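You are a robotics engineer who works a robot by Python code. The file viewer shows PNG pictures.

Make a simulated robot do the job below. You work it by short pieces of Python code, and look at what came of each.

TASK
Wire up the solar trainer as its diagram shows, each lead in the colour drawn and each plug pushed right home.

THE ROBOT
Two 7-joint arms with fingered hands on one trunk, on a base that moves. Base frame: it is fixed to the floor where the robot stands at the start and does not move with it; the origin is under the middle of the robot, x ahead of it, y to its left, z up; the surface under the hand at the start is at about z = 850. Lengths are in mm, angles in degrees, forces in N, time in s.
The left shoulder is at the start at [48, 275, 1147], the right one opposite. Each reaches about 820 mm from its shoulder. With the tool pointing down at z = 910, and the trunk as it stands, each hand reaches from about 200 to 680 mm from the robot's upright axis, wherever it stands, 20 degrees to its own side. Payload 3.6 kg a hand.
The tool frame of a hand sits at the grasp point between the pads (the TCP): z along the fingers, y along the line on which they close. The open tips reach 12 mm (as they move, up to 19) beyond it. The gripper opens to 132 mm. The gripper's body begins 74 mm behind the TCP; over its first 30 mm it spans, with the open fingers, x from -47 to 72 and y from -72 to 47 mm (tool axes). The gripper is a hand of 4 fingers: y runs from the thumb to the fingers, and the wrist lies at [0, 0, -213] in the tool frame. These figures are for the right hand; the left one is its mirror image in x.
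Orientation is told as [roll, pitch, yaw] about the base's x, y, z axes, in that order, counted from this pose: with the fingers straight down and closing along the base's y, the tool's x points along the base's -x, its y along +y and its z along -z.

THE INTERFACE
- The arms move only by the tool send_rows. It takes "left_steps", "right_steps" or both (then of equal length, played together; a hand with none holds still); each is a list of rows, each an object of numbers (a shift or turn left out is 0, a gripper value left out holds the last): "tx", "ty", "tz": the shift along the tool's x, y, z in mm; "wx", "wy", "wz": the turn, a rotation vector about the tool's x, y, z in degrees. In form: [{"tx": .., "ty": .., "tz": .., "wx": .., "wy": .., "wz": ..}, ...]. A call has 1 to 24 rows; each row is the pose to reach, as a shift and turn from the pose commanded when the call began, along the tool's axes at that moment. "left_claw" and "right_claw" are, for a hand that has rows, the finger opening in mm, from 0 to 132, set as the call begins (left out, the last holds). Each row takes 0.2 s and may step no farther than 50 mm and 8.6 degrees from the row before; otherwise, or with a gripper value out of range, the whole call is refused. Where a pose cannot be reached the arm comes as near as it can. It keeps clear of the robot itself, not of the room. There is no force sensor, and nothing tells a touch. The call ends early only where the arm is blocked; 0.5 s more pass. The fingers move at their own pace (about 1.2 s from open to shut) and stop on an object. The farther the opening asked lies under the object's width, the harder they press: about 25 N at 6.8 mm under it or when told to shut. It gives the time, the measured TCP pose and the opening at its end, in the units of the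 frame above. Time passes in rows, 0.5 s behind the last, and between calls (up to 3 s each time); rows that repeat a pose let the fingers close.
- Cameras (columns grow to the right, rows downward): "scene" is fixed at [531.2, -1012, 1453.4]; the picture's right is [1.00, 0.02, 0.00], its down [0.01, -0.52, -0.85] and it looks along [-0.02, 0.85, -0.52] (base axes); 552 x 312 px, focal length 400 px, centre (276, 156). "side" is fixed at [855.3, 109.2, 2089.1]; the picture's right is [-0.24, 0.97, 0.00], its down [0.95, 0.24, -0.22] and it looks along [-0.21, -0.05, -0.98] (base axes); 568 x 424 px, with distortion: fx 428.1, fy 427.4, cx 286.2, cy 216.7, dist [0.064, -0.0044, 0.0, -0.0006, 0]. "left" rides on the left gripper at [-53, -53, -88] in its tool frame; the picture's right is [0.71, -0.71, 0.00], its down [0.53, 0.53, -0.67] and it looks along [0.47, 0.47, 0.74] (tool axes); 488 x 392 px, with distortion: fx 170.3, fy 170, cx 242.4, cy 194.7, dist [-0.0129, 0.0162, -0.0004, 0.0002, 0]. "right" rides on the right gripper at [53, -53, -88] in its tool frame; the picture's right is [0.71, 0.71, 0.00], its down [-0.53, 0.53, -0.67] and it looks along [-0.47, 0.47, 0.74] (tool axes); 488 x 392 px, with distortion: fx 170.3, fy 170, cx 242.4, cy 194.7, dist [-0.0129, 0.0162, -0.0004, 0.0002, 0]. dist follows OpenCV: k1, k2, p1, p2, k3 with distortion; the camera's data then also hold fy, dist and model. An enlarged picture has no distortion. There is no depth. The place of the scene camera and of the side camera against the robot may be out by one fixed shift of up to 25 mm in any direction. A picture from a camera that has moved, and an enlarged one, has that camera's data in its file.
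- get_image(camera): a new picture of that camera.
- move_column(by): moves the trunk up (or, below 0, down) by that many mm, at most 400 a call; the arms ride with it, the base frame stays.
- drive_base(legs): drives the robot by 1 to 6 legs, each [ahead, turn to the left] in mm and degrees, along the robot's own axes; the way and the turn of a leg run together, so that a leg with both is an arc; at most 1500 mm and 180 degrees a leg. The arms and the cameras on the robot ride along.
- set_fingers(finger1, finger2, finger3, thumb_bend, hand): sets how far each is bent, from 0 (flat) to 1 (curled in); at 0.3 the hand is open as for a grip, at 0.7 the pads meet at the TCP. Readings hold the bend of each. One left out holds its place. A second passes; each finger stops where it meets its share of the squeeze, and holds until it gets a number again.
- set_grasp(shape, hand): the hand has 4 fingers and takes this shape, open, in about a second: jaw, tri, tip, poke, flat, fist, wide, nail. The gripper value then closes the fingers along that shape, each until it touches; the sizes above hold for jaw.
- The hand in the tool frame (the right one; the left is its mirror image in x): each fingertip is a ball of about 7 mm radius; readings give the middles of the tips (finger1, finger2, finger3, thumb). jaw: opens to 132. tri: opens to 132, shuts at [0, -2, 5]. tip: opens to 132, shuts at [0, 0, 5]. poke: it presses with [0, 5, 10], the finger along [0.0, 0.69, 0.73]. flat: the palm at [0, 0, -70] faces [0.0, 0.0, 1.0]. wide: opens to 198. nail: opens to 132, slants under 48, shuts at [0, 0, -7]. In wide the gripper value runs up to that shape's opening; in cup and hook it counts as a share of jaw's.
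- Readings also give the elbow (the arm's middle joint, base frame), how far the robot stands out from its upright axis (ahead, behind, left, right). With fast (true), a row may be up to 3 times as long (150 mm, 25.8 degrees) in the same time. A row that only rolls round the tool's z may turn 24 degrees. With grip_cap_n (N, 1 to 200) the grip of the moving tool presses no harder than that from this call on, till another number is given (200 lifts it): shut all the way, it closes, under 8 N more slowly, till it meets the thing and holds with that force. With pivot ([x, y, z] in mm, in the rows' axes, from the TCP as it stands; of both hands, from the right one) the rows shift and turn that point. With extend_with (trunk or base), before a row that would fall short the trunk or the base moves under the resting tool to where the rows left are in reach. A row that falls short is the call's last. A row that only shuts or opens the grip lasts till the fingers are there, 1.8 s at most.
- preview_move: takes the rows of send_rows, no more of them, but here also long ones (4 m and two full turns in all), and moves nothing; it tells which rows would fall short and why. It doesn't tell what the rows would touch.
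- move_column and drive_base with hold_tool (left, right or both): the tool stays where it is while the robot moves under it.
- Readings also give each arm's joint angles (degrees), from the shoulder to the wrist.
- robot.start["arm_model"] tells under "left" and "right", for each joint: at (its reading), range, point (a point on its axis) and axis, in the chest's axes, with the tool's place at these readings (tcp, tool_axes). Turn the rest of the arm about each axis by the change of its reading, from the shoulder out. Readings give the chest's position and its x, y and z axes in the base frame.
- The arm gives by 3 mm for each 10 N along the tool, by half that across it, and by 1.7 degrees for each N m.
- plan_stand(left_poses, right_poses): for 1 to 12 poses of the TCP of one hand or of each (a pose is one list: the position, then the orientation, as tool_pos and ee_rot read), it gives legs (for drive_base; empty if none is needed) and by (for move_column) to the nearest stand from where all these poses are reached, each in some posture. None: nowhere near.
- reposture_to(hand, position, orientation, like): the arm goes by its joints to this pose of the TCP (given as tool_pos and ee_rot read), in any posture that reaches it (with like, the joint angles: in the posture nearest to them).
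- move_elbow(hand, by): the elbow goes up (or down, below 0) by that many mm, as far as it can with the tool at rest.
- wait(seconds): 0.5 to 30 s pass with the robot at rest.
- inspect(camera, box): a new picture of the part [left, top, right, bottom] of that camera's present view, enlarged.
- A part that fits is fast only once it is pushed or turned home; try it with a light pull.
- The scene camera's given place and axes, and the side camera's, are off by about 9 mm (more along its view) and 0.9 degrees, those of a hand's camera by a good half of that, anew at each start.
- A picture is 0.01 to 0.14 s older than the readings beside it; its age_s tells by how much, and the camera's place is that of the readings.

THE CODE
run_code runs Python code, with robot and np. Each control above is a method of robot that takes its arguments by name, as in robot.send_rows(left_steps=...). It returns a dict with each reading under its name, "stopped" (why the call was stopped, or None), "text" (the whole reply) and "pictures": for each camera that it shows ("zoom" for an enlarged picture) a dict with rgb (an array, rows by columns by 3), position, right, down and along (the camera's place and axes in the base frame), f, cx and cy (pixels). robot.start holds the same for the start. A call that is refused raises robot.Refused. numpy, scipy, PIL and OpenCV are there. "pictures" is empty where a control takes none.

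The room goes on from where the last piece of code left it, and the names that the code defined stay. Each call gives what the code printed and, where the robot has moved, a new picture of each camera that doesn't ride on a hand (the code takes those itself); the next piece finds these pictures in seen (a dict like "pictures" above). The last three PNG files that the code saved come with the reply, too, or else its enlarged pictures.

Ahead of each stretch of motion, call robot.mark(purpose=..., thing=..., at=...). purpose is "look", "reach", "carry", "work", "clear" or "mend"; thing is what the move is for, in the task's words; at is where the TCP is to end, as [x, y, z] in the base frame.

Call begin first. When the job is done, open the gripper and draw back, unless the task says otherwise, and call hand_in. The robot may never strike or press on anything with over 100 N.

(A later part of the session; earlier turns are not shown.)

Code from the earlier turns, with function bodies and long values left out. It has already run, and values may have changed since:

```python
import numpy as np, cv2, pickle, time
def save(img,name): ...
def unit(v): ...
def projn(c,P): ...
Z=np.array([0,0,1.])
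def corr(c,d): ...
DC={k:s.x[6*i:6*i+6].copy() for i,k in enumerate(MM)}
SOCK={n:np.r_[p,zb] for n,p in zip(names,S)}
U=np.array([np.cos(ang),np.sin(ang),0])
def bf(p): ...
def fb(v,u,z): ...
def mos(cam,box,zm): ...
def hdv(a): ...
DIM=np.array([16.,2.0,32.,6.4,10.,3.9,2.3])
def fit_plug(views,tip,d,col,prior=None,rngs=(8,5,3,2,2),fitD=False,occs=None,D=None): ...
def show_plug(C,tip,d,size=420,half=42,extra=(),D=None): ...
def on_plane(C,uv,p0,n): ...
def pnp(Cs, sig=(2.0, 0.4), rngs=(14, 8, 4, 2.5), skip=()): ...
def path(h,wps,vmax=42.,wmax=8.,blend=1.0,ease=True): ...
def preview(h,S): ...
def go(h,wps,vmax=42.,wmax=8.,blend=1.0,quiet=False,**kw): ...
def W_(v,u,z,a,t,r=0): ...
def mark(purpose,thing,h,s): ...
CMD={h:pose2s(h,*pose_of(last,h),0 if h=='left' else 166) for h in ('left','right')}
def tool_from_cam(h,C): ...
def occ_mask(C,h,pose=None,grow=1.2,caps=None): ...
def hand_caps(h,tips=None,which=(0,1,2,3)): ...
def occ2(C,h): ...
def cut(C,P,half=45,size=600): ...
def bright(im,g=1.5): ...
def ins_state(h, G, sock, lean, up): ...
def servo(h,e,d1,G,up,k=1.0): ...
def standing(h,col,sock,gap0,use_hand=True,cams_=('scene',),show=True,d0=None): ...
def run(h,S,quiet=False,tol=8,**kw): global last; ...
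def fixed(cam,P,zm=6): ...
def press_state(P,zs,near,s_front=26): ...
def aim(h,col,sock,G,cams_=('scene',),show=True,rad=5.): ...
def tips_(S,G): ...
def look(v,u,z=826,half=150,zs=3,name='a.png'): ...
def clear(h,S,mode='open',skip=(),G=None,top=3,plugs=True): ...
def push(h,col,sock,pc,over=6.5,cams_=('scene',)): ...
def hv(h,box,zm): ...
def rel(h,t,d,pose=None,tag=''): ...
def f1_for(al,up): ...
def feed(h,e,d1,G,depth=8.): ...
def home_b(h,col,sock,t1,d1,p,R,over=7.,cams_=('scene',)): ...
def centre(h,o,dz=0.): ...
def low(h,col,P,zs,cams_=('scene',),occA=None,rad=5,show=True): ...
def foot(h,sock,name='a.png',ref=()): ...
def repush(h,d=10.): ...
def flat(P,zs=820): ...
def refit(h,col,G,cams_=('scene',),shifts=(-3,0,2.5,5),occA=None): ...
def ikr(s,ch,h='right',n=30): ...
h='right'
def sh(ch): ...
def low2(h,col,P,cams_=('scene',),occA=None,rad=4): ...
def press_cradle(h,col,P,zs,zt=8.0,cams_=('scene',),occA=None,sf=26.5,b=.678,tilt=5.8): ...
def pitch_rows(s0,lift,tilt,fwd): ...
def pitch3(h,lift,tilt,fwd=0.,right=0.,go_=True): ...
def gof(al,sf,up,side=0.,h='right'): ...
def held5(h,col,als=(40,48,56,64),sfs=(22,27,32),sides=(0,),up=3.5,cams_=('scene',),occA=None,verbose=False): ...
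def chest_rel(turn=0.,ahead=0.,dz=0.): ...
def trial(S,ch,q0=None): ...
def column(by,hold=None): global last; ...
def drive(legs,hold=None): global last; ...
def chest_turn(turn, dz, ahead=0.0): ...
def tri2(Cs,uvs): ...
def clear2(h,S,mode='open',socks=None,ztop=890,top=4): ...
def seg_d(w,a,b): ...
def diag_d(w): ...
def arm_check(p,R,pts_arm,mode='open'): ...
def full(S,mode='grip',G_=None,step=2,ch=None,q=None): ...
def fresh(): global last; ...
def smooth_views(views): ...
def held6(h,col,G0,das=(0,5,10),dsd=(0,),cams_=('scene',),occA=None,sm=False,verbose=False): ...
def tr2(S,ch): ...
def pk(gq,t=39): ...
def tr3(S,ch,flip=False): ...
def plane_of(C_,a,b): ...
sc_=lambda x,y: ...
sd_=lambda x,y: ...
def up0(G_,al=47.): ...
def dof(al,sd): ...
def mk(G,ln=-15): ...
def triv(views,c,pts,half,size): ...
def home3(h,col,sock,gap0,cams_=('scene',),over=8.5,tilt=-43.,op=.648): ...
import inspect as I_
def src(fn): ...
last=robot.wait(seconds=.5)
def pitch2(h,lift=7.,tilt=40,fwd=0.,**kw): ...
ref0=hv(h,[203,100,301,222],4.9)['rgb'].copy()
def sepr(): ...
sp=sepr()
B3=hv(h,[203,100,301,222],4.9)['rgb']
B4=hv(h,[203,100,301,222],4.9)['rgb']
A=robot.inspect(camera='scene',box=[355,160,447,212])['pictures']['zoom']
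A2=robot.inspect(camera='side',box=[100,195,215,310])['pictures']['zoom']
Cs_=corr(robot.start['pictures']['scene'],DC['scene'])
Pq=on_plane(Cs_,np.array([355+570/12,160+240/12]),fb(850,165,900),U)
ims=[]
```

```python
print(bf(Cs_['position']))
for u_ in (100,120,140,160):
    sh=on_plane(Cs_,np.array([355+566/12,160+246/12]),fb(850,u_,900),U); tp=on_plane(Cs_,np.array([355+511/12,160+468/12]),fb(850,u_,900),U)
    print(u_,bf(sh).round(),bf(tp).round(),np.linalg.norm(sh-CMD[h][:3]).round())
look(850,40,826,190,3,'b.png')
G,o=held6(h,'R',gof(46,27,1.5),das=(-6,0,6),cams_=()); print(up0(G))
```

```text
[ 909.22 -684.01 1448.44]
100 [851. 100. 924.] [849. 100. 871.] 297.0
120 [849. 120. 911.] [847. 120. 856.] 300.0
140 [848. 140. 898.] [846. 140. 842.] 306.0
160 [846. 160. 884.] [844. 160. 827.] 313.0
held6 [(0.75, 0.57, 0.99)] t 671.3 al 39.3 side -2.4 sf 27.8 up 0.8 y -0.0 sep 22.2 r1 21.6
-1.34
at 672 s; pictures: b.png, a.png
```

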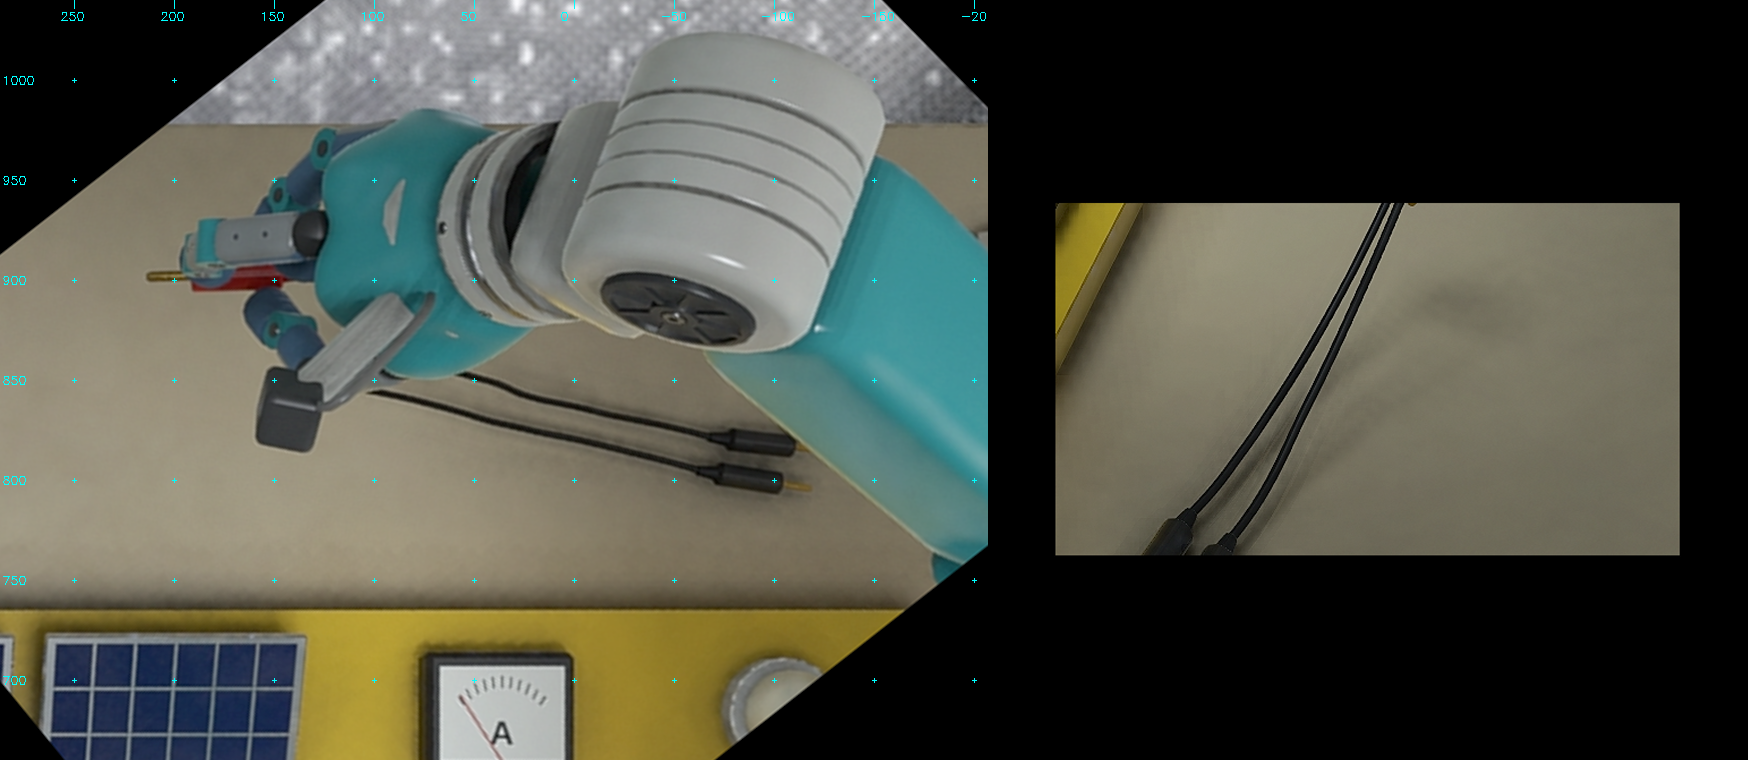

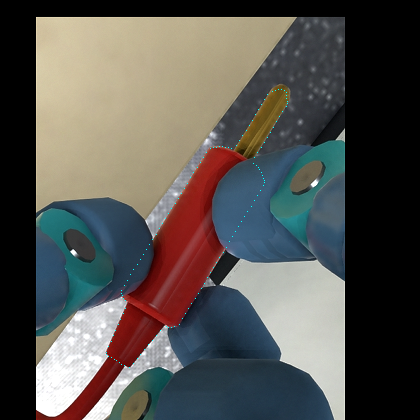

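```python
wps=[W_(838,185,1186,84,20),W_(824,128,1186,84,20)]
S=path(h,[CMD[h].copy()]+wps,vmax=30,blend=.7); o_=full(S,'grip',G,step=0); print(preview(h,S))
mark('work','red lead (ammeter + to panel B +)',h,wps[-1])
run(h,S); sepr()
last=robot.wait(seconds=1.0); sepr()
A=robot.inspect(camera='scene',box=[325,150,455,280])['pictures']['zoom']
save(bright(cv2.resize(A['rgb'],None,fx=2,fy=2,interpolation=cv2.INTER_CUBIC),1.5),'a.png')
```

```text
rows 6 max err 0.0 min margin 16
min loop/diag [260. 220.] [(307.0, 'pan2', 4, 'pin'), (322.4, 'pan1', 4, 'pin'), (327.0, 'amm', 4, 'c11')]
every row is in reach
t 674.0 at [ 823.1  129.8 1186.5] [83.9 19.9 -0.2] err [-0.9  1.8  0.5] q [ 45  84 -15  95  99 -98  73]
t 674.0 sep 22.2 mid -0.9 [[21.6, -0.2, 4.3], [0.2, 10.2, 6.3], [-0.6, -12.0, 4.1]]
t 675.3 sep 22.2 mid -0.9 [[21.6, -0.2, 4.3], [0.2, 10.2, 6.3], [-0.6, -12.0, 4.1]]
at 676 s; pictures: scene, side, a.png
```

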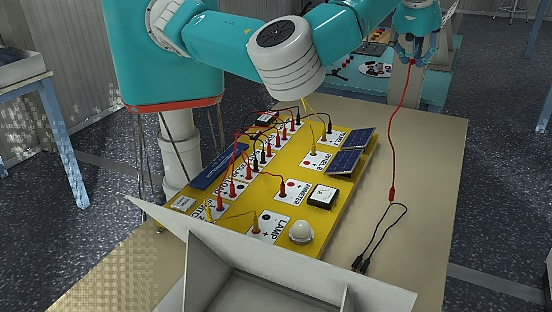

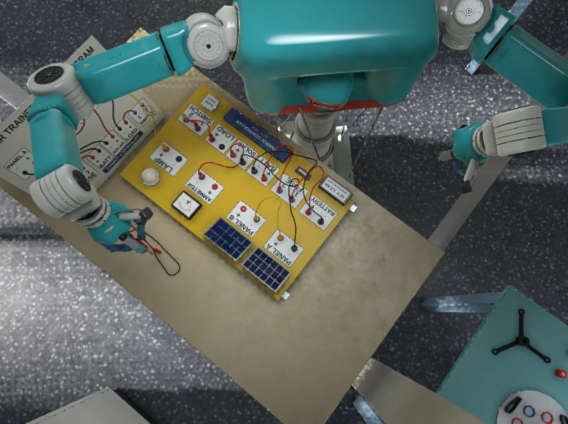

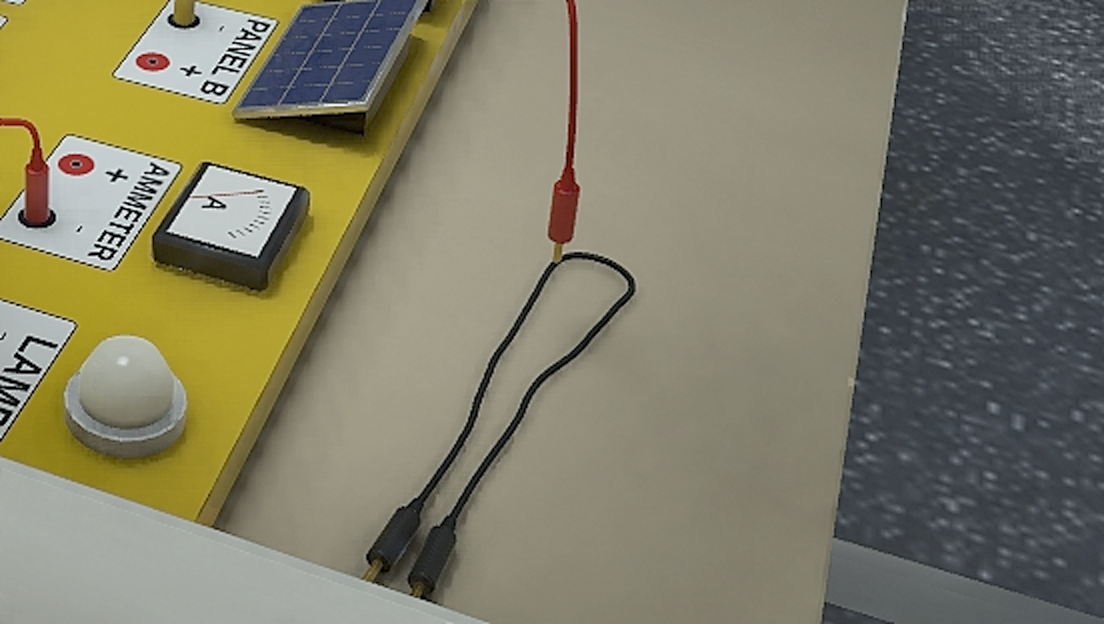

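```python
look(790,90,826,210,3,'b.png')
A2=fixed('side',fb(815,85,870))
save(A2['rgb'],'a.png')
print([ (u_,bf(on_plane(Cs_,np.array([391.5,204.]),fb(850,u_,900),U)).round()) for u_ in (70,90,110)])
print(A['f'],A['cx'],A['cy'])
Ac=corr(A,DC['scene'])
for u_ in (70,85,100): print(bf(on_plane(Ac,np.array([557,263])/2,fb(850,u_,900),U)).round())
```

```text
[(70, array([840.,  70., 875.])), (90, array([839.,  90., 860.])), (110, array([837., 110., 845.]))]
959.8 2.4 14.4
[840.  70. 873.]
[838.  85. 861.]
[837. 100. 850.]
at 676 s; pictures: b.png, a.png
```

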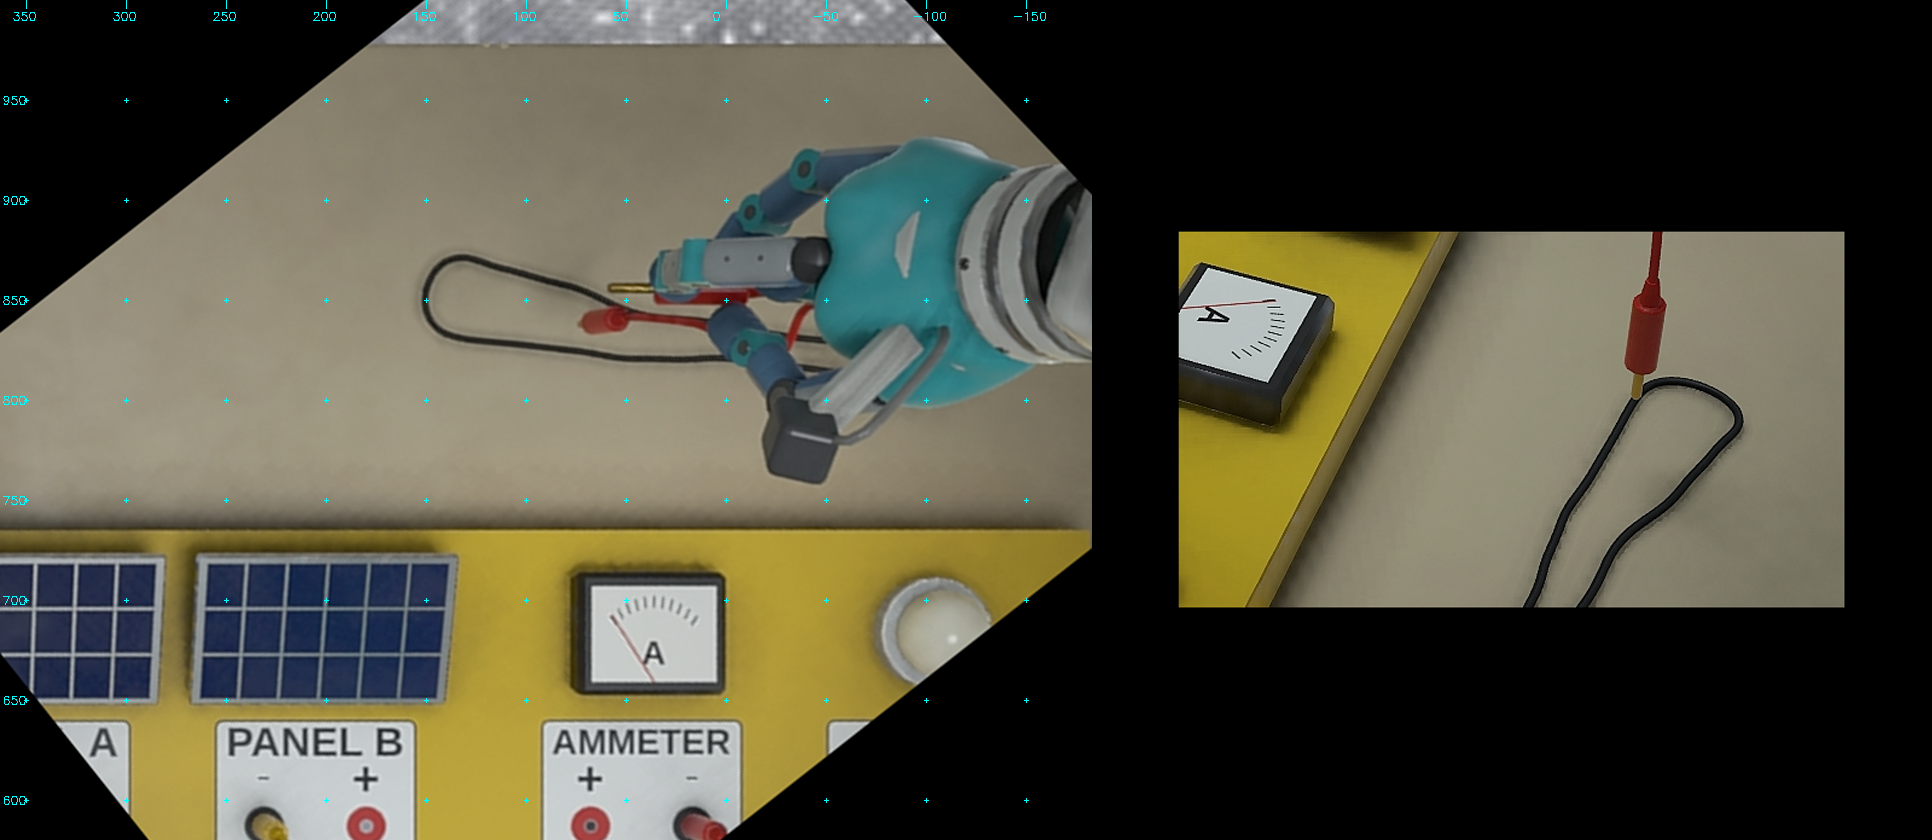

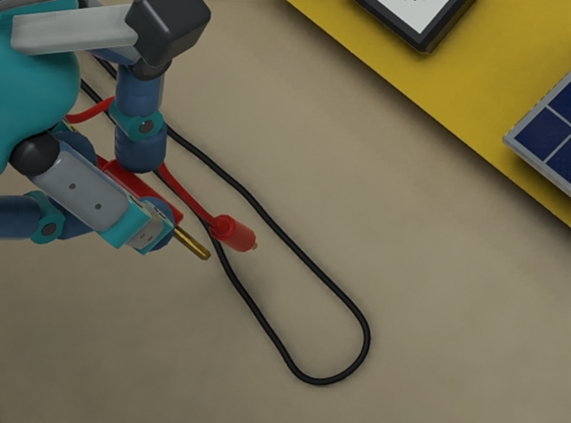

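```python
G,o=held6(h,'R',gof(42,28,1.),das=(-4,0,4),cams_=()); print(up0(G))
for lean in (60,68,75,85):
    hs=ins_state(h,G,'AM+',lean,8); lo=hs-np.r_[0,0,19,0,0,0]
    print(lean,bf(hs[:3]).round(),hs[3:].round(1),clear(h,[lo],'grip',G=None,top=3),clear2(h,[lo],'grip',top=3))
# later pick of the trailing plug
for tv,tu,hd in ((852,195,25),(860,200,25),(852,195,40)):
    Pp=flat((fb(tv,tu,826),hdv(hd)),820); g=press_state(Pp,820,hd); g2=g.copy(); g2[2]+=5; g2[4]=40
    print(tv,tu,hd,clear(h,[g],'open',skip=('table',),top=2),clear(h,[g2],'cradle',skip=('table',),top=2))
hs=ins_state(h,G,'AM+',75,8); a=hs.copy(); a[2]+=22
wps=[W_(834,215,1180,84,20),W_(841,243,1146,84,20),W_(819,232,1112,84,17),W_(755,187,1050,82,3),W_(680,127,978,79,-20),a,hs]
S=path(h,[CMD[h].copy()]+wps,vmax=32,blend=.6); o_=full(S,'grip',G,step=2); print(len(S),preview(h,S)); print(clear2(h,S,'grip'))
```

```text
held6 [(0.71, 0.56, 0.99)] t 675.3 al 40.4 side -1.7 sf 27.8 up 1.1 y -0.1 sep 22.2 r1 21.6
-1.33
60 [590.  74. 901.] [ 60.  -49.6  -1.7] [(7.0, 'board', 0, 'c1'), (18.8, 'PB-', 0, 'cam'), (26.1, 'pan0', 0, 'c0')] [(20.6, 'PB- cable', 'cam'), (21.9, 'PB-', 'cam'), (31.3, 'AM-', 'c5')]
68 [591.  74. 901.] [ 68.  -49.6  -1.7] [(7.0, 'board', 0, 'c1'), (18.9, 'PB-', 0, 'cam'), (32.7, 'AM-', 0, 'c5')] [(20.7, 'PB- cable', 'cam'), (22.0, 'PB-', 'cam'), (32.7, 'AM-', 'c5')]
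75 [591.  74. 901.] [ 75.  -49.6  -1.7] [(7.0, 'board', 0, 'c1'), (25.4, 'PB-', 0, 'cam'), (34.1, 'AM-', 0, 'c5')] [(27.5, 'PB- cable', 'cam'), (28.1, 'PB-', 'cam'), (34.1, 'AM-', 'c5')]
85 [591.  74. 901.] [ 85.  -49.6  -1.7] [(7.0, 'board', 0, 'c1'), (36.0, 'AM-', 0, 'c5'), (36.7, 'amm', 0, 'c4')] [(36.0, 'AM-', 'c5'), (40.0, 'AM- cable', 'c5'), (40.7, 'PB- cable', 'body-130')]
852 195 25 [(45.6, 'board', 0, 'c6'), (49.8, 'pan2', 0, 'c6')] [(0.6, 'pan2', 0, 'body-100'), (13.8, 'board', 0, 'c6')]
860 200 25 [(53.3, 'board', 0, 'c6'), (57.6, 'pan2', 0, 'c6')] [(6.4, 'pan2', 0, 'body-100'), (19.3, 'board', 0, 'c6')]
852 195 40 [(49.0, 'board', 0, 'c9'), (59.4, 'pan2', 0, 'c9')] [(13.2, 'pan2', 0, 'body-100'), (25.1, 'board', 0, 'c6')]
rows 18 max err 0.0 min margin 20
[ 826  143 1185] [84. 20.] [ 50  84 -23  94 100 -95  73] 0.0 [267. 208.] [ 683 -158 1271]
[ 833  205 1179] [84. 20.] [ 64  77 -37  89  97 -92  76] 0.0 [271. 250.] [ 701 -108 1277]
[ 833  238 1135] [84. 19.] [ 66  74 -46  88  95 -86  77] 0.0 [265. 263.] [ 707  -86 1269]
[ 796  216 1090] [83. 12.] [ 64  77 -52  98  94 -84  85] 0.0 [265. 250.] [ 703 -103 1269]
[ 756  188 1051] [82.  3.] [ 65  78 -60 107  93 -86  93] 0.0 [268. 247.] [ 702 -108 1273]
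[ 717  157 1014] [80. -9.] [ 68  77 -70 112  93 -90 102] 0.0 [261. 257.] [ 705  -97 1273]
[677 126 977] [ 79. -21.] [ 72  73 -82 114  94 -92 110] 0.0 [217. 275.] [ 710  -73 1268]
[631  98 948] [ 77. -36.] [ 76  64 -96 113  99 -95 119] 0.0 [173. 310.] [ 714  -26 1259]
[593  75 914] [ 75. -49.] [  76   54 -107  109  104  -94  124] 0.0 [134. 283.] [ 711   21 1234]
[591  74 901] [ 75. -50.] [  76   52 -109  107  104  -92  124] 0.0 [132. 279.] [ 709   28 1228]
min loop/diag [132. 208.] [(8.0, 'board', 16, 'pin'), (33.5, 'PB-', 16, 'cam'), (35.6, 'AM-', 16, 'c5')]
18 every row is in reach
[(28.1, 'PB- cable', 'cam'), (38.1, 'AM-', 'c5'), (38.1, 'AM- cable', 'c5'), (38.3, 'PB-', 'cam')]
at 676 s; pictures: scene, side, a.png
```

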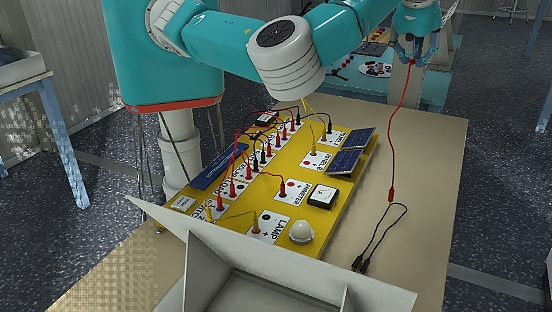

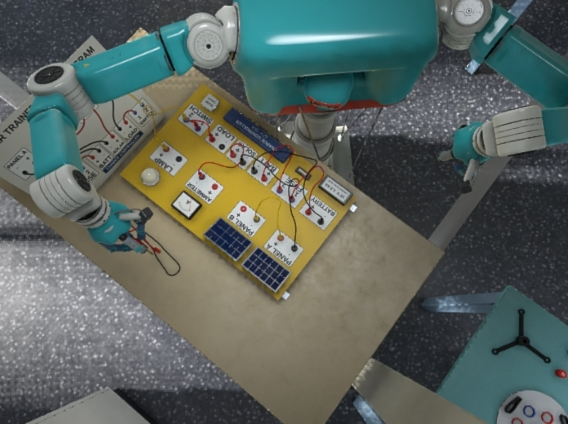

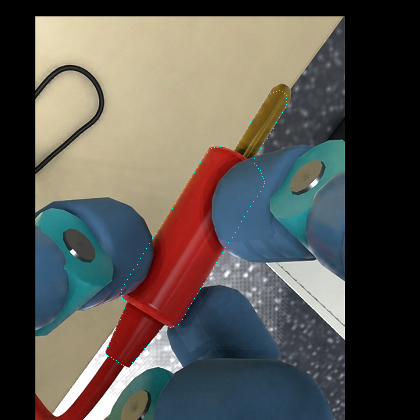

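```python
wps=[W_(838,215,1180,84,20),W_(846,245,1146,84,20),W_(826,228,1112,84,17),W_(764,175,1050,82,3),W_(685,120,978,79,-20),a,hs]
S=path(h,[CMD[h].copy()]+wps,vmax=32,blend=.6); assert 'every row' in preview(h,S)
mark('carry','red lead (ammeter + to panel B +)',h,hs)
run(h,S); sepr()
e,d1,G,views=aim(h,'R','AM+',G)
save(bright(mos('scene',[270,130,440,250],4)['rgb'],1.3),'b.png')
```

```text
t 680.4 at [591.6  74.5 900.4] [ 75.1 -49.4  -1.8] err [ 0.8  0.7 -1. ] q [  66   54  -96  107   99 -101  126]
t 680.4 sep 22.2 mid -0.9 [[21.6, -0.2, 4.3], [0.2, 10.2, 6.3], [-0.6, -12.0, 4.1]]
t 680.4 pnp [-0.7  0.6  0.5] 6 | tip-socket [-0.25 -0.64  7.4 ] lean [-1.4 -0.9] [(0.78, 0.35, 0.91), (0.64, 0.55, 0.05)] | in hand [33.2 -3.2 33.8] shift [-0.7 -0.9  1.1] off [ 0.6 -0.1 -0.7]
at 681 s; pictures: scene, side, a.png, b.png
```

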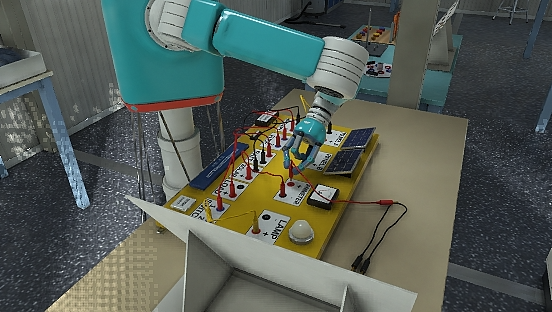

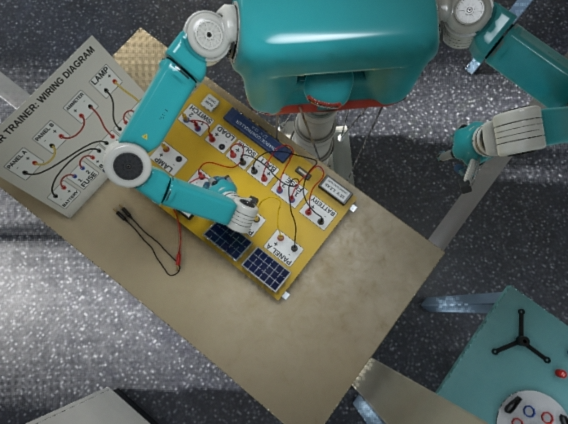

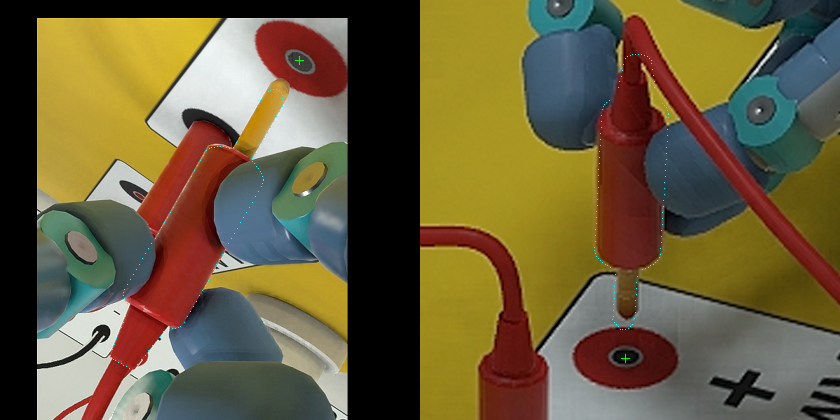

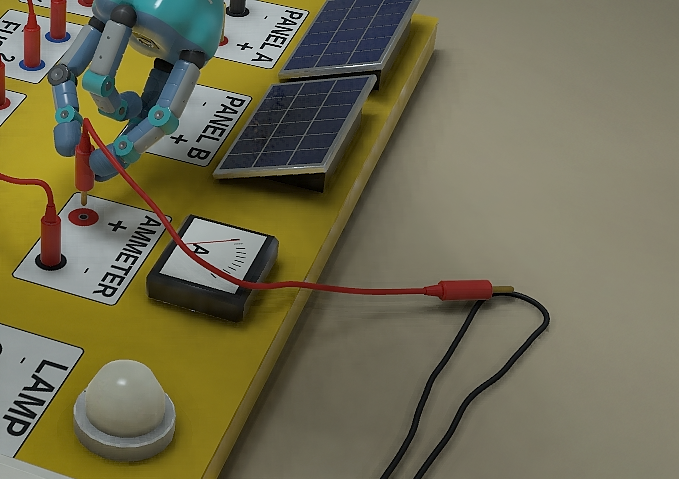

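```python
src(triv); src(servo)
c_=SOCK['AM+']+Z*32
ims=[bright(cut(C,c_,38,700),1.3) for C in views]
for im in ims:
    for k in range(0,700,50):
        cv2.line(im,(k,0),(k,6),(0,255,255),1); cv2.line(im,(0,k),(6,k),(0,255,255),1)
save(np.hstack(ims),'a.png')
```

```text
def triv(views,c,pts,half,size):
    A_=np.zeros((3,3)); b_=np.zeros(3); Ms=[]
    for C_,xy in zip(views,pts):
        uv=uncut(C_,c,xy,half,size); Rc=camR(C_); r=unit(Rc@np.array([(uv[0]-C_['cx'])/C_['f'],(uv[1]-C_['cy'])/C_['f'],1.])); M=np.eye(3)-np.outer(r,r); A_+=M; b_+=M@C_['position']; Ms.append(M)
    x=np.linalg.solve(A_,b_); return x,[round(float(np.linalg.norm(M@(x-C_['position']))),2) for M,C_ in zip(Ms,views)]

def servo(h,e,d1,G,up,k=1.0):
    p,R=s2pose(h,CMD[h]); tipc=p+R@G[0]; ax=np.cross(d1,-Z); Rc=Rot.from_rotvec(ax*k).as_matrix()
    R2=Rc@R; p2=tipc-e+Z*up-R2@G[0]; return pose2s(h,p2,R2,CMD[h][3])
at 681 s; pictures: a.png
```

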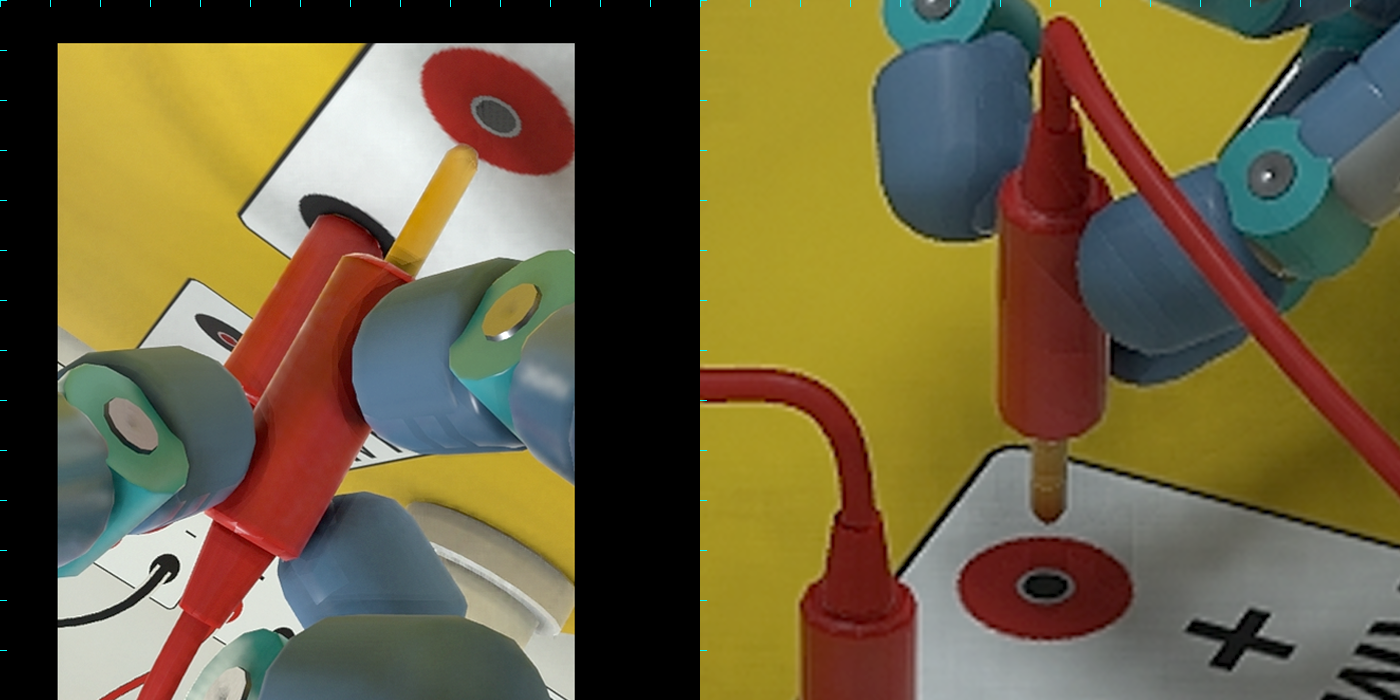

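```python
tp,r1=triv(views,c_,[(469,146),(347,523)],38,700)
bt,r2=triv(views,c_,[(202,617),(355,122)],38,700)
sk,r3=triv(views,c_,[(496,116),(345,586)],38,700)
print(bf(tp-SOCK['AM+']),r1,bf(bt-SOCK['AM+']),r2,bf(sk-SOCK['AM+']),r3,np.linalg.norm(tp-bt))
d2=unit(tp-bt); print(np.degrees(bf(d2)[:2]), bf(tp-sk))
```

```text
[-1.18  2.95  6.67] [0.01, 0.01] [ 2.26 -4.76 64.9 ] [0.2, 0.2] [0.03 0.14 0.29] [0.12, 0.12] 58.846686806941506
[-3.36  7.5 ] [-1.21  2.81  6.38]
at 681 s; pictures: none, as the robot has not moved
```

```python
print(DIM)
m0=occ2(views[0],h)
p,R=tool_from_cam(h,views[0]); caps=hand_caps(h)
front=[cp for cp in caps if np.linalg.norm(p+R@cp[1]-views[1]['position'])<np.linalg.norm(tp-d2*35-views[1]['position'])+3]
m1=occ_mask(views[1],h,pose=(p,R),grow=1.0,caps=front) if front else None
t1,d1b,q=fit_plug(views,tp,d2,'R',occs=[m0,m1],rngs=(3,2,2))
print(bf(t1-SOCK['AM+']),np.degrees(bf(d1b)[:2]),q)
rel(h,t1,d1b,pose=(p,R)); rel(h,tp,d2,pose=(p,R))
save(bright(np.vstack([np.hstack([show_plug(C,t_,d_,size=520,half=38,extra=[SOCK['AM+']]) for C in views]) for t_,d_ in ((tp,d2),(t1,d1b))]),1.2),'a.png')
```

```text
[16.    2.   31.9   5.98 10.1   3.9   2.4 ]
[-1.03  3.21  7.06] [-3.64  8.74] [(0.79, 0.46, 0.28), (1.0, 0.4, 0.29)]
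 t 680.4 al 33.0 side -7.4 sf 28.5 up -2.3 y 1.7 sep 22.2 r1 21.6
 t 680.4 al 34.2 side -6.8 sf 28.9 up -1.8 y 1.2 sep 22.2 r1 21.6
at 681 s; pictures: a.png
```

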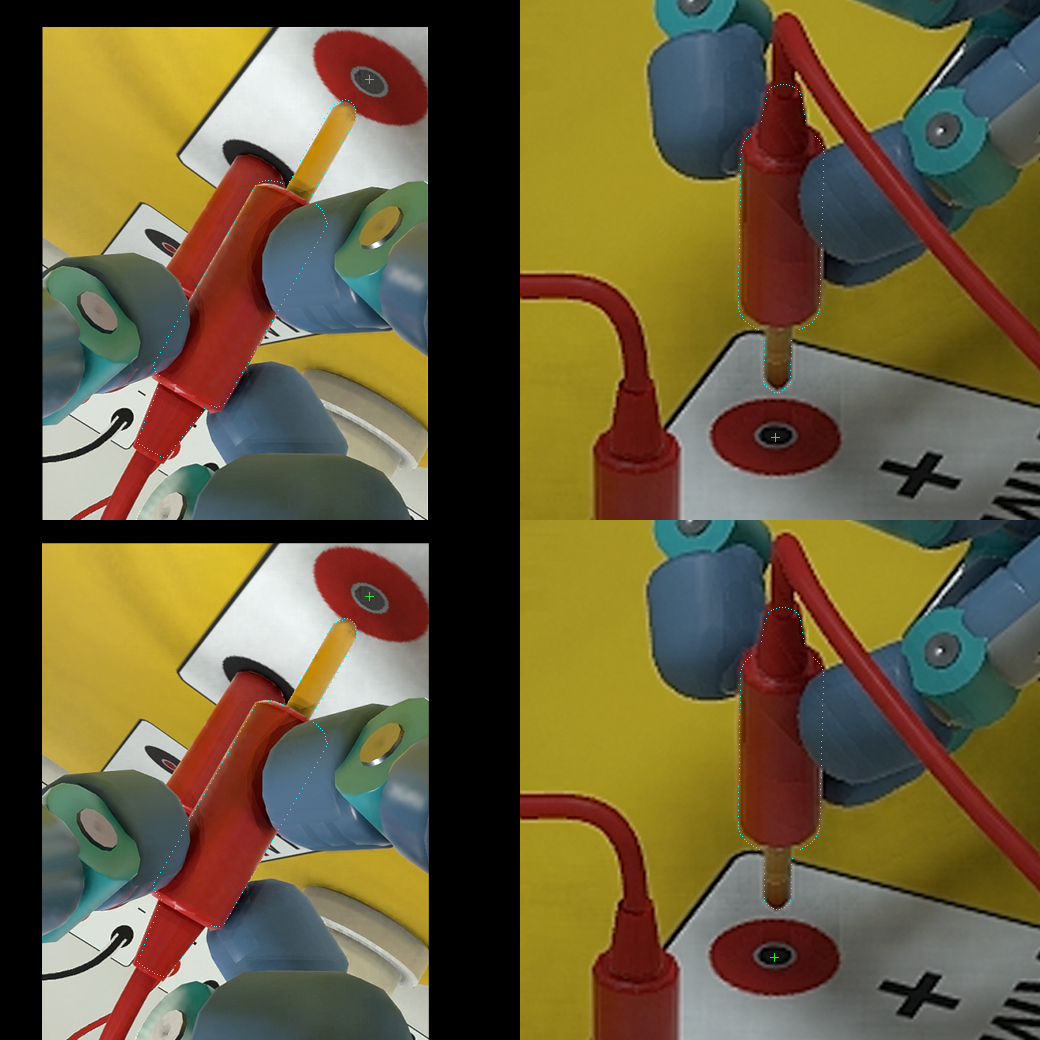

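```python
t1=(t1+tp)/2; d1=unit(d1b+d2); e=t1-SOCK['AM+']; G=(R.T@(t1-p),R.T@d1)
s1=servo(h,e,d1,G,3.5); print(bf(s1[:3]).round(1),s1[3:].round(1), CMD[h][3:].round(1))
lo=s1-np.r_[0,0,11,0,0,0]
print(clear(h,[lo],'grip',top=4),clear2(h,[lo],'grip'))
mid=(CMD[h]+s1)/2; mid[2]+=.5
S=[mid,s1+[0,0,1,0,0,0],s1,lo]
print(preview(h,S)); o_=full(S,'grip',None,step=1)
```

```text
[589.2  77.  898.3] [ 75.5 -56.6  -7.1] [ 75.  -49.6  -1.7]
[(8.2, 'board', 0, 'c1'), (20.5, 'PB-', 0, 'cam'), (37.0, 'AM-', 0, 'c5'), (38.2, 'table', 0, 'c1')] [(21.2, 'PB-', 'cam'), (24.5, 'PB- cable', 'cam'), (37.5, 'AM-', 'c5'), (41.0, 'AM- cable', 'c5')]
every row is in reach
rows 4 max err 0.0 min margin 16
[590  75 900] [ 75. -53.] [  71   50 -104  104  103  -99  126] 0.0 [133. 280.] [ 705   31 1207]
[589  77 899] [ 76. -57.] [  75   46 -110  101  106  -98  127] 0.0 [134. 282.] [ 700   56 1211]
[589  77 898] [ 76. -57.] [  76   45 -112  100  107  -96  127] 0.0 [134. 281.] [ 699   63 1217]
[589  77 887] [ 76. -57.] [  76   44 -114   99  107  -95  126] 0.0 [135. 279.] [ 697   68 1212]
[589  77 887] [ 76. -57.] [  76   44 -114   99  107  -95  126] 0.0 [135. 279.] [ 697   68 1212]
min loop/diag [133. 279.] [(8.2, 'board', 2, 'c1'), (20.5, 'PB-', 2, 'cam'), (37.0, 'AM-', 2, 'c5')]
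at 681 s; pictures: scene, side
```

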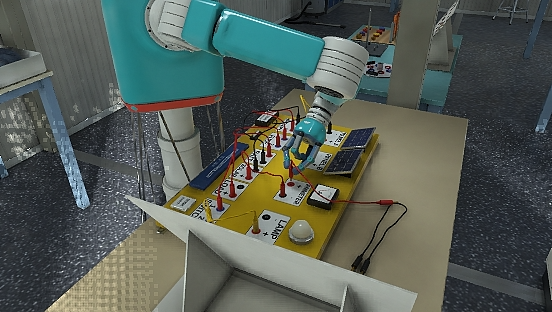

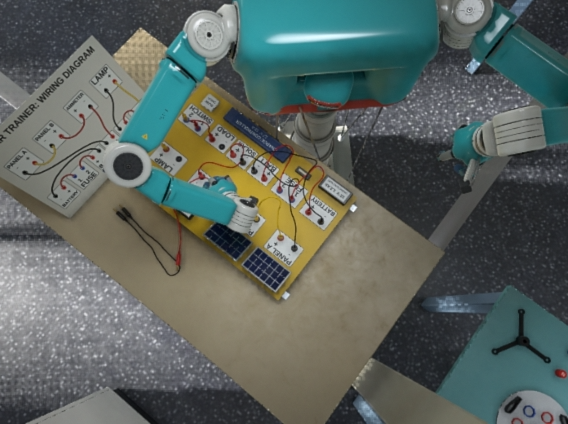

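```python
mark('work','red plug into ammeter +',h,lo)
run(h,[mid,s1+[0,0,1,0,0,0]])
e,d1,G2,views=aim(h,'R','AM+',G,rad=2.5)
c_=SOCK['AM+']+Z*32
ims=[bright(cut(C,c_,38,700),1.3) for C in views]
save(np.hstack(ims),'b.png')
```

```text
t 681.4 at [591.3  77.6 899.5] [ 75.4 -56.6  -7. ] err [2.  0.6 0.2] q [  71   47 -105  101  104 -102  128]
t 681.4 pnp [-1.1 -0.9 -0.6] 6 | tip-socket [-0.55  2.25  5.53] lean [-0.5  1.1] [(0.56, 0.54, 0.7), (0.73, 0.76, 0.67)] | in hand [35.9 -5.6 29.9] shift [ 0.2 -0.6 -1.7] off [-0.7  1.2  1.4]
at 681 s; pictures: scene, side, a.png, b.png
```

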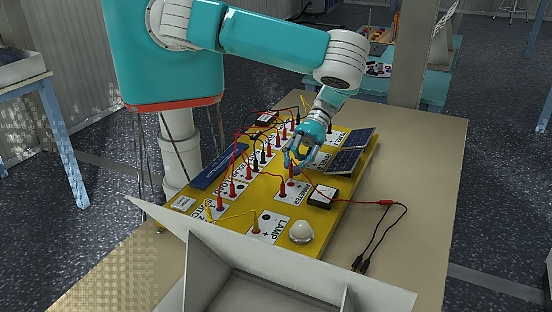

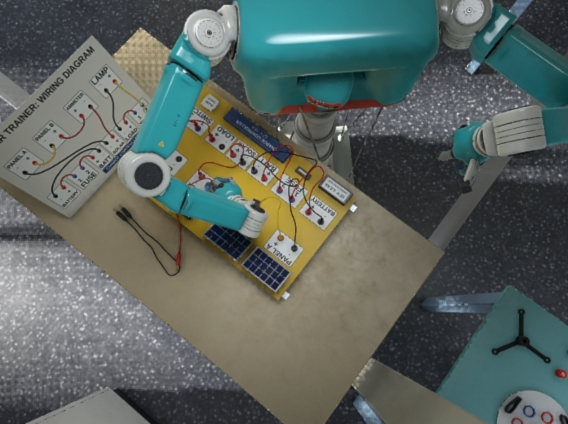

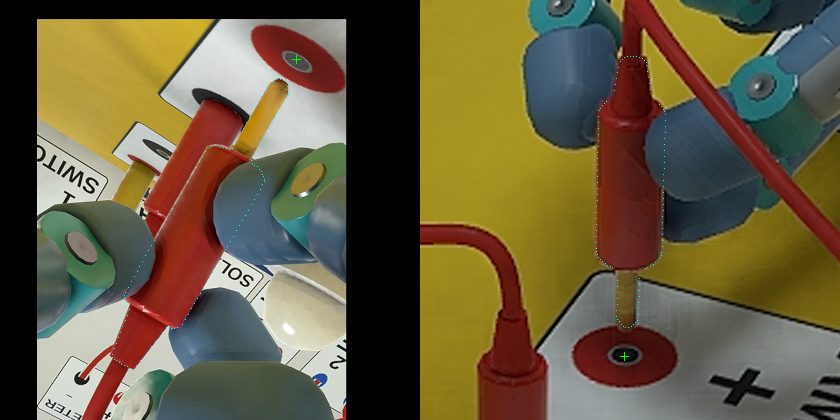

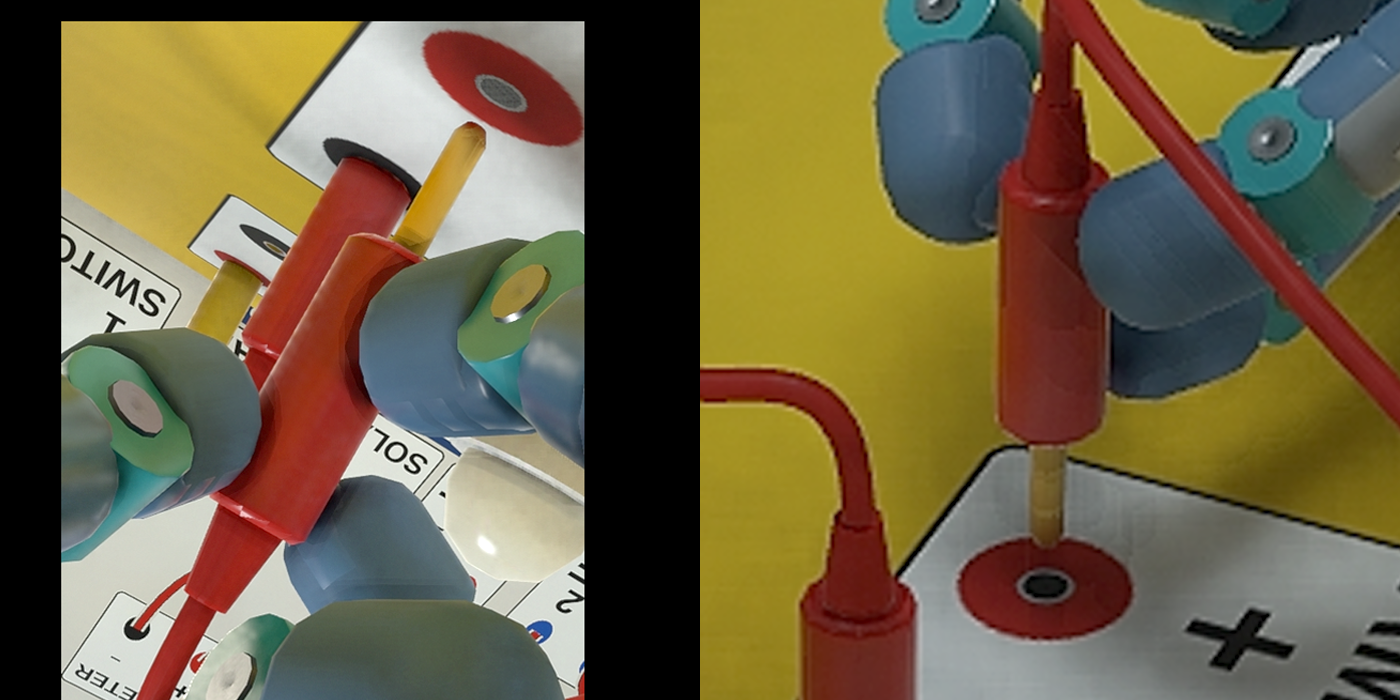

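```python
tp,r1=triv(views,c_,[(478,122),(346,549)],38,700); sk,r3=triv(views,c_,[(501,93),(345,586)],38,700)
print(bf(tp-sk),r1,r3,bf(e))
e2=(e+(tp-sk))/2
assert np.linalg.norm(e2-e)<1
G=G2
feed(h,e2,d1,G,depth=7.5); sepr()
t1,d1,gap,_=standing(h,'R','AM+',10.5)
```

```text
[-0.59  1.    4.25] [0.05, 0.05] [0.14, 0.14] [-0.55  2.25  5.53]
t 682.8 at [590.5  76.1 887.1] [ 75.8 -57.3  -7.9] err [ 1.2 -0.1  0.2] q [  72   45 -108   98  104 -100  128]
t 682.8 sep 25.1 mid 1.5 [[21.6, -0.2, 4.3], [-0.6, 14.0, 5.6], [0.0, -11.1, 5.4]]
t 682.8 AM+ gap 12.21 lean [ 2.84 -3.95] [(0.41, 0.46, 0.75), (0.25, 0.78, 0.71)] pinch rel. socket [-0.04  1.26 36.95]
at 683 s; pictures: scene, side, a.png
```

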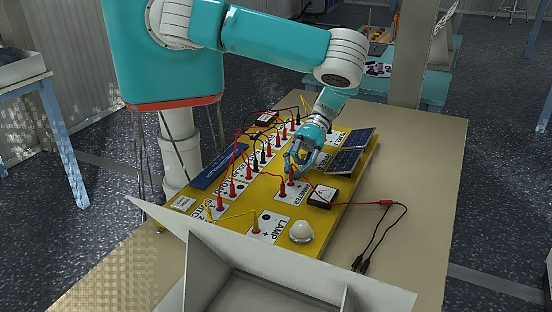

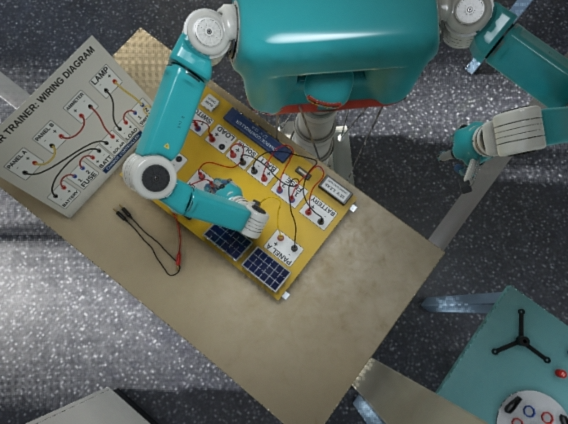

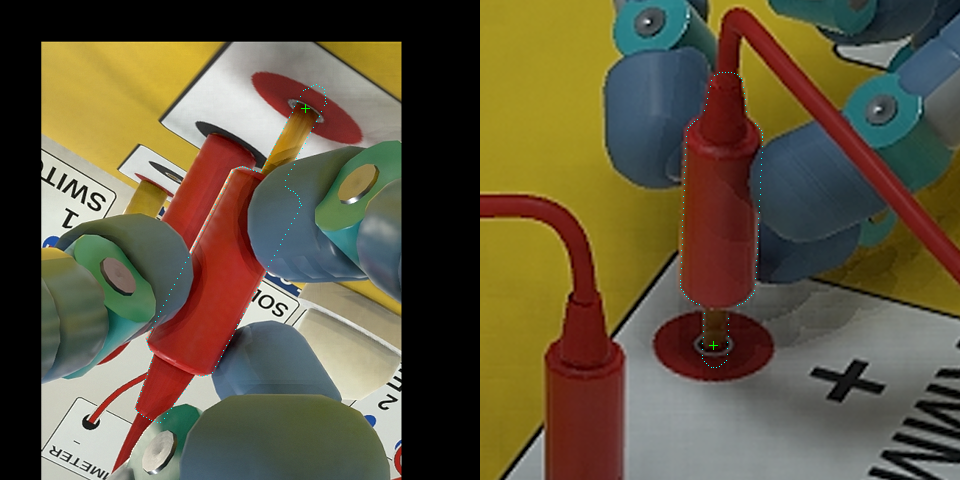

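```python
s_=I_.getsource(home3).replace("run(h,S,quiet=True)","run(h,S,quiet=True,grip_cap_n=200)").replace("3<gap<12.5","3<gap<13")
exec(s_)
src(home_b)
gap=home3(h,'R','AM+',gap,over=8.5,tilt=-43,op=.648)
foot(h,'AM+','b.png',ref=('AM-',))
```

```text
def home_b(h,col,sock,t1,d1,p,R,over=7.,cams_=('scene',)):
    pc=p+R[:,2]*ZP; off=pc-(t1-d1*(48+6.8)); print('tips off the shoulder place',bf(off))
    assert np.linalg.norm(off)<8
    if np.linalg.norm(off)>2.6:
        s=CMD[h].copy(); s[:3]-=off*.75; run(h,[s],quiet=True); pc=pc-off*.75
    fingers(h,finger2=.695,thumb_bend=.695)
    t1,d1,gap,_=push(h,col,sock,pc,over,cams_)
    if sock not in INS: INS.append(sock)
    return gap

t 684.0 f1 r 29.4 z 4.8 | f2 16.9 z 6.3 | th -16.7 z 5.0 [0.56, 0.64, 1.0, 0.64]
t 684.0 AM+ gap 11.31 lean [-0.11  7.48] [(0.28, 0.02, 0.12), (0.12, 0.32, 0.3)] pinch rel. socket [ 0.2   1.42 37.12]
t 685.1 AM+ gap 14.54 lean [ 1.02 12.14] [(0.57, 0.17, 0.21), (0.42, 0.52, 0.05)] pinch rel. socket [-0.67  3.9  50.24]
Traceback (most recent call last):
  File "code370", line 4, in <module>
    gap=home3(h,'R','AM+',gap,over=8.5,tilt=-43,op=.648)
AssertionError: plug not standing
at 685 s; pictures: scene, side, a.png
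```

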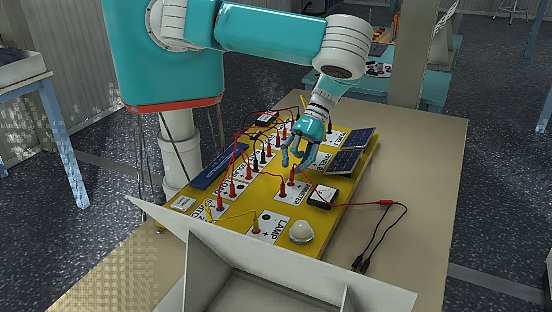

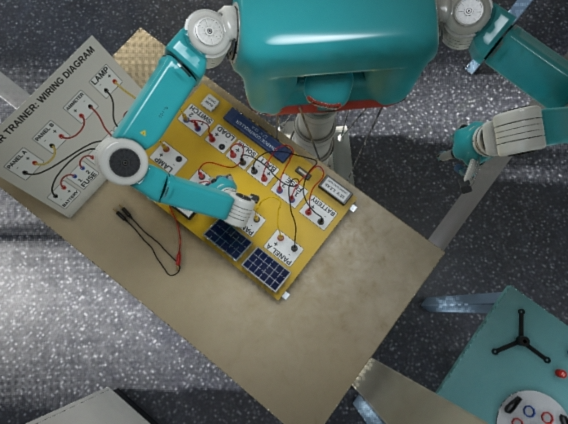

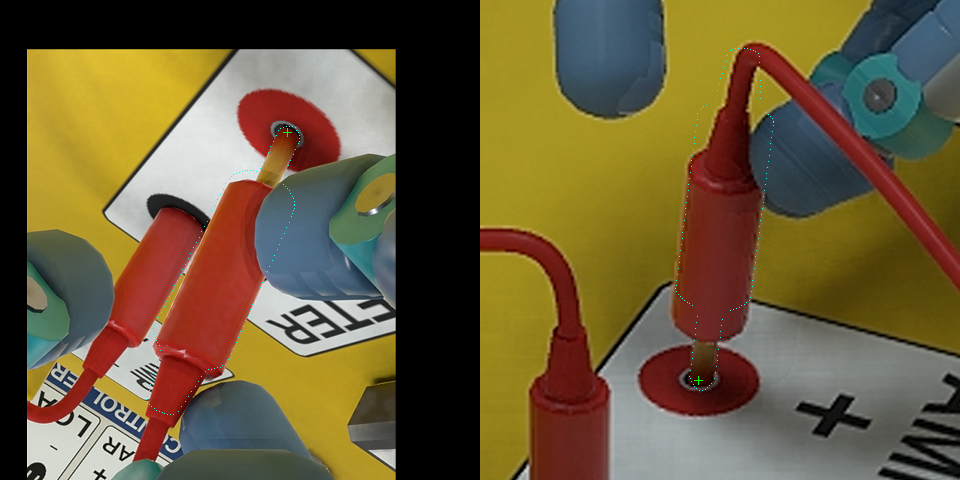

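```python
def two(h,sock):
    C0=dict(robot.get_image(camera=h)['pictures'][h]); c=projn(C0,SOCK[sock]+Z*30)
    B=hv(h,[c[0]-40,c[1]-52,c[0]+40,c[1]+52],6); Bw=hv(h,[70,20,420,230],2.8)
    x,info,cov,E=pnp([B,Bw],sig=(1.2,.2)); B=corr(B,x)
    A=fixed('scene',SOCK[sock]+Z*20); xa,ia,_,_=pnp([A],sig=(.5,.01),rngs=(3,2.5)); A=corr(A,xa)
    return [B,A]
views=two(h,'AM+'); c_=SOCK['AM+']+Z*32
save(np.hstack([bright(cut(C,c_,38,700),1.3) for C in views]),'a.png')
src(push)
```

```text
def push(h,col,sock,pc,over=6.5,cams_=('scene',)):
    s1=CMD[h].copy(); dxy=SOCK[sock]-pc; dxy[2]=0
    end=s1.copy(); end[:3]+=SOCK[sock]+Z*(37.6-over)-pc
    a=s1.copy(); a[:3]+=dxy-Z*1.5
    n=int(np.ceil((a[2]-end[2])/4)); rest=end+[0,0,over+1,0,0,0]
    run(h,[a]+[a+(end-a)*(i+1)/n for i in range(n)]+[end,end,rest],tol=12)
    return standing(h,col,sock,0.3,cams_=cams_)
at 685 s; pictures: a.png
```

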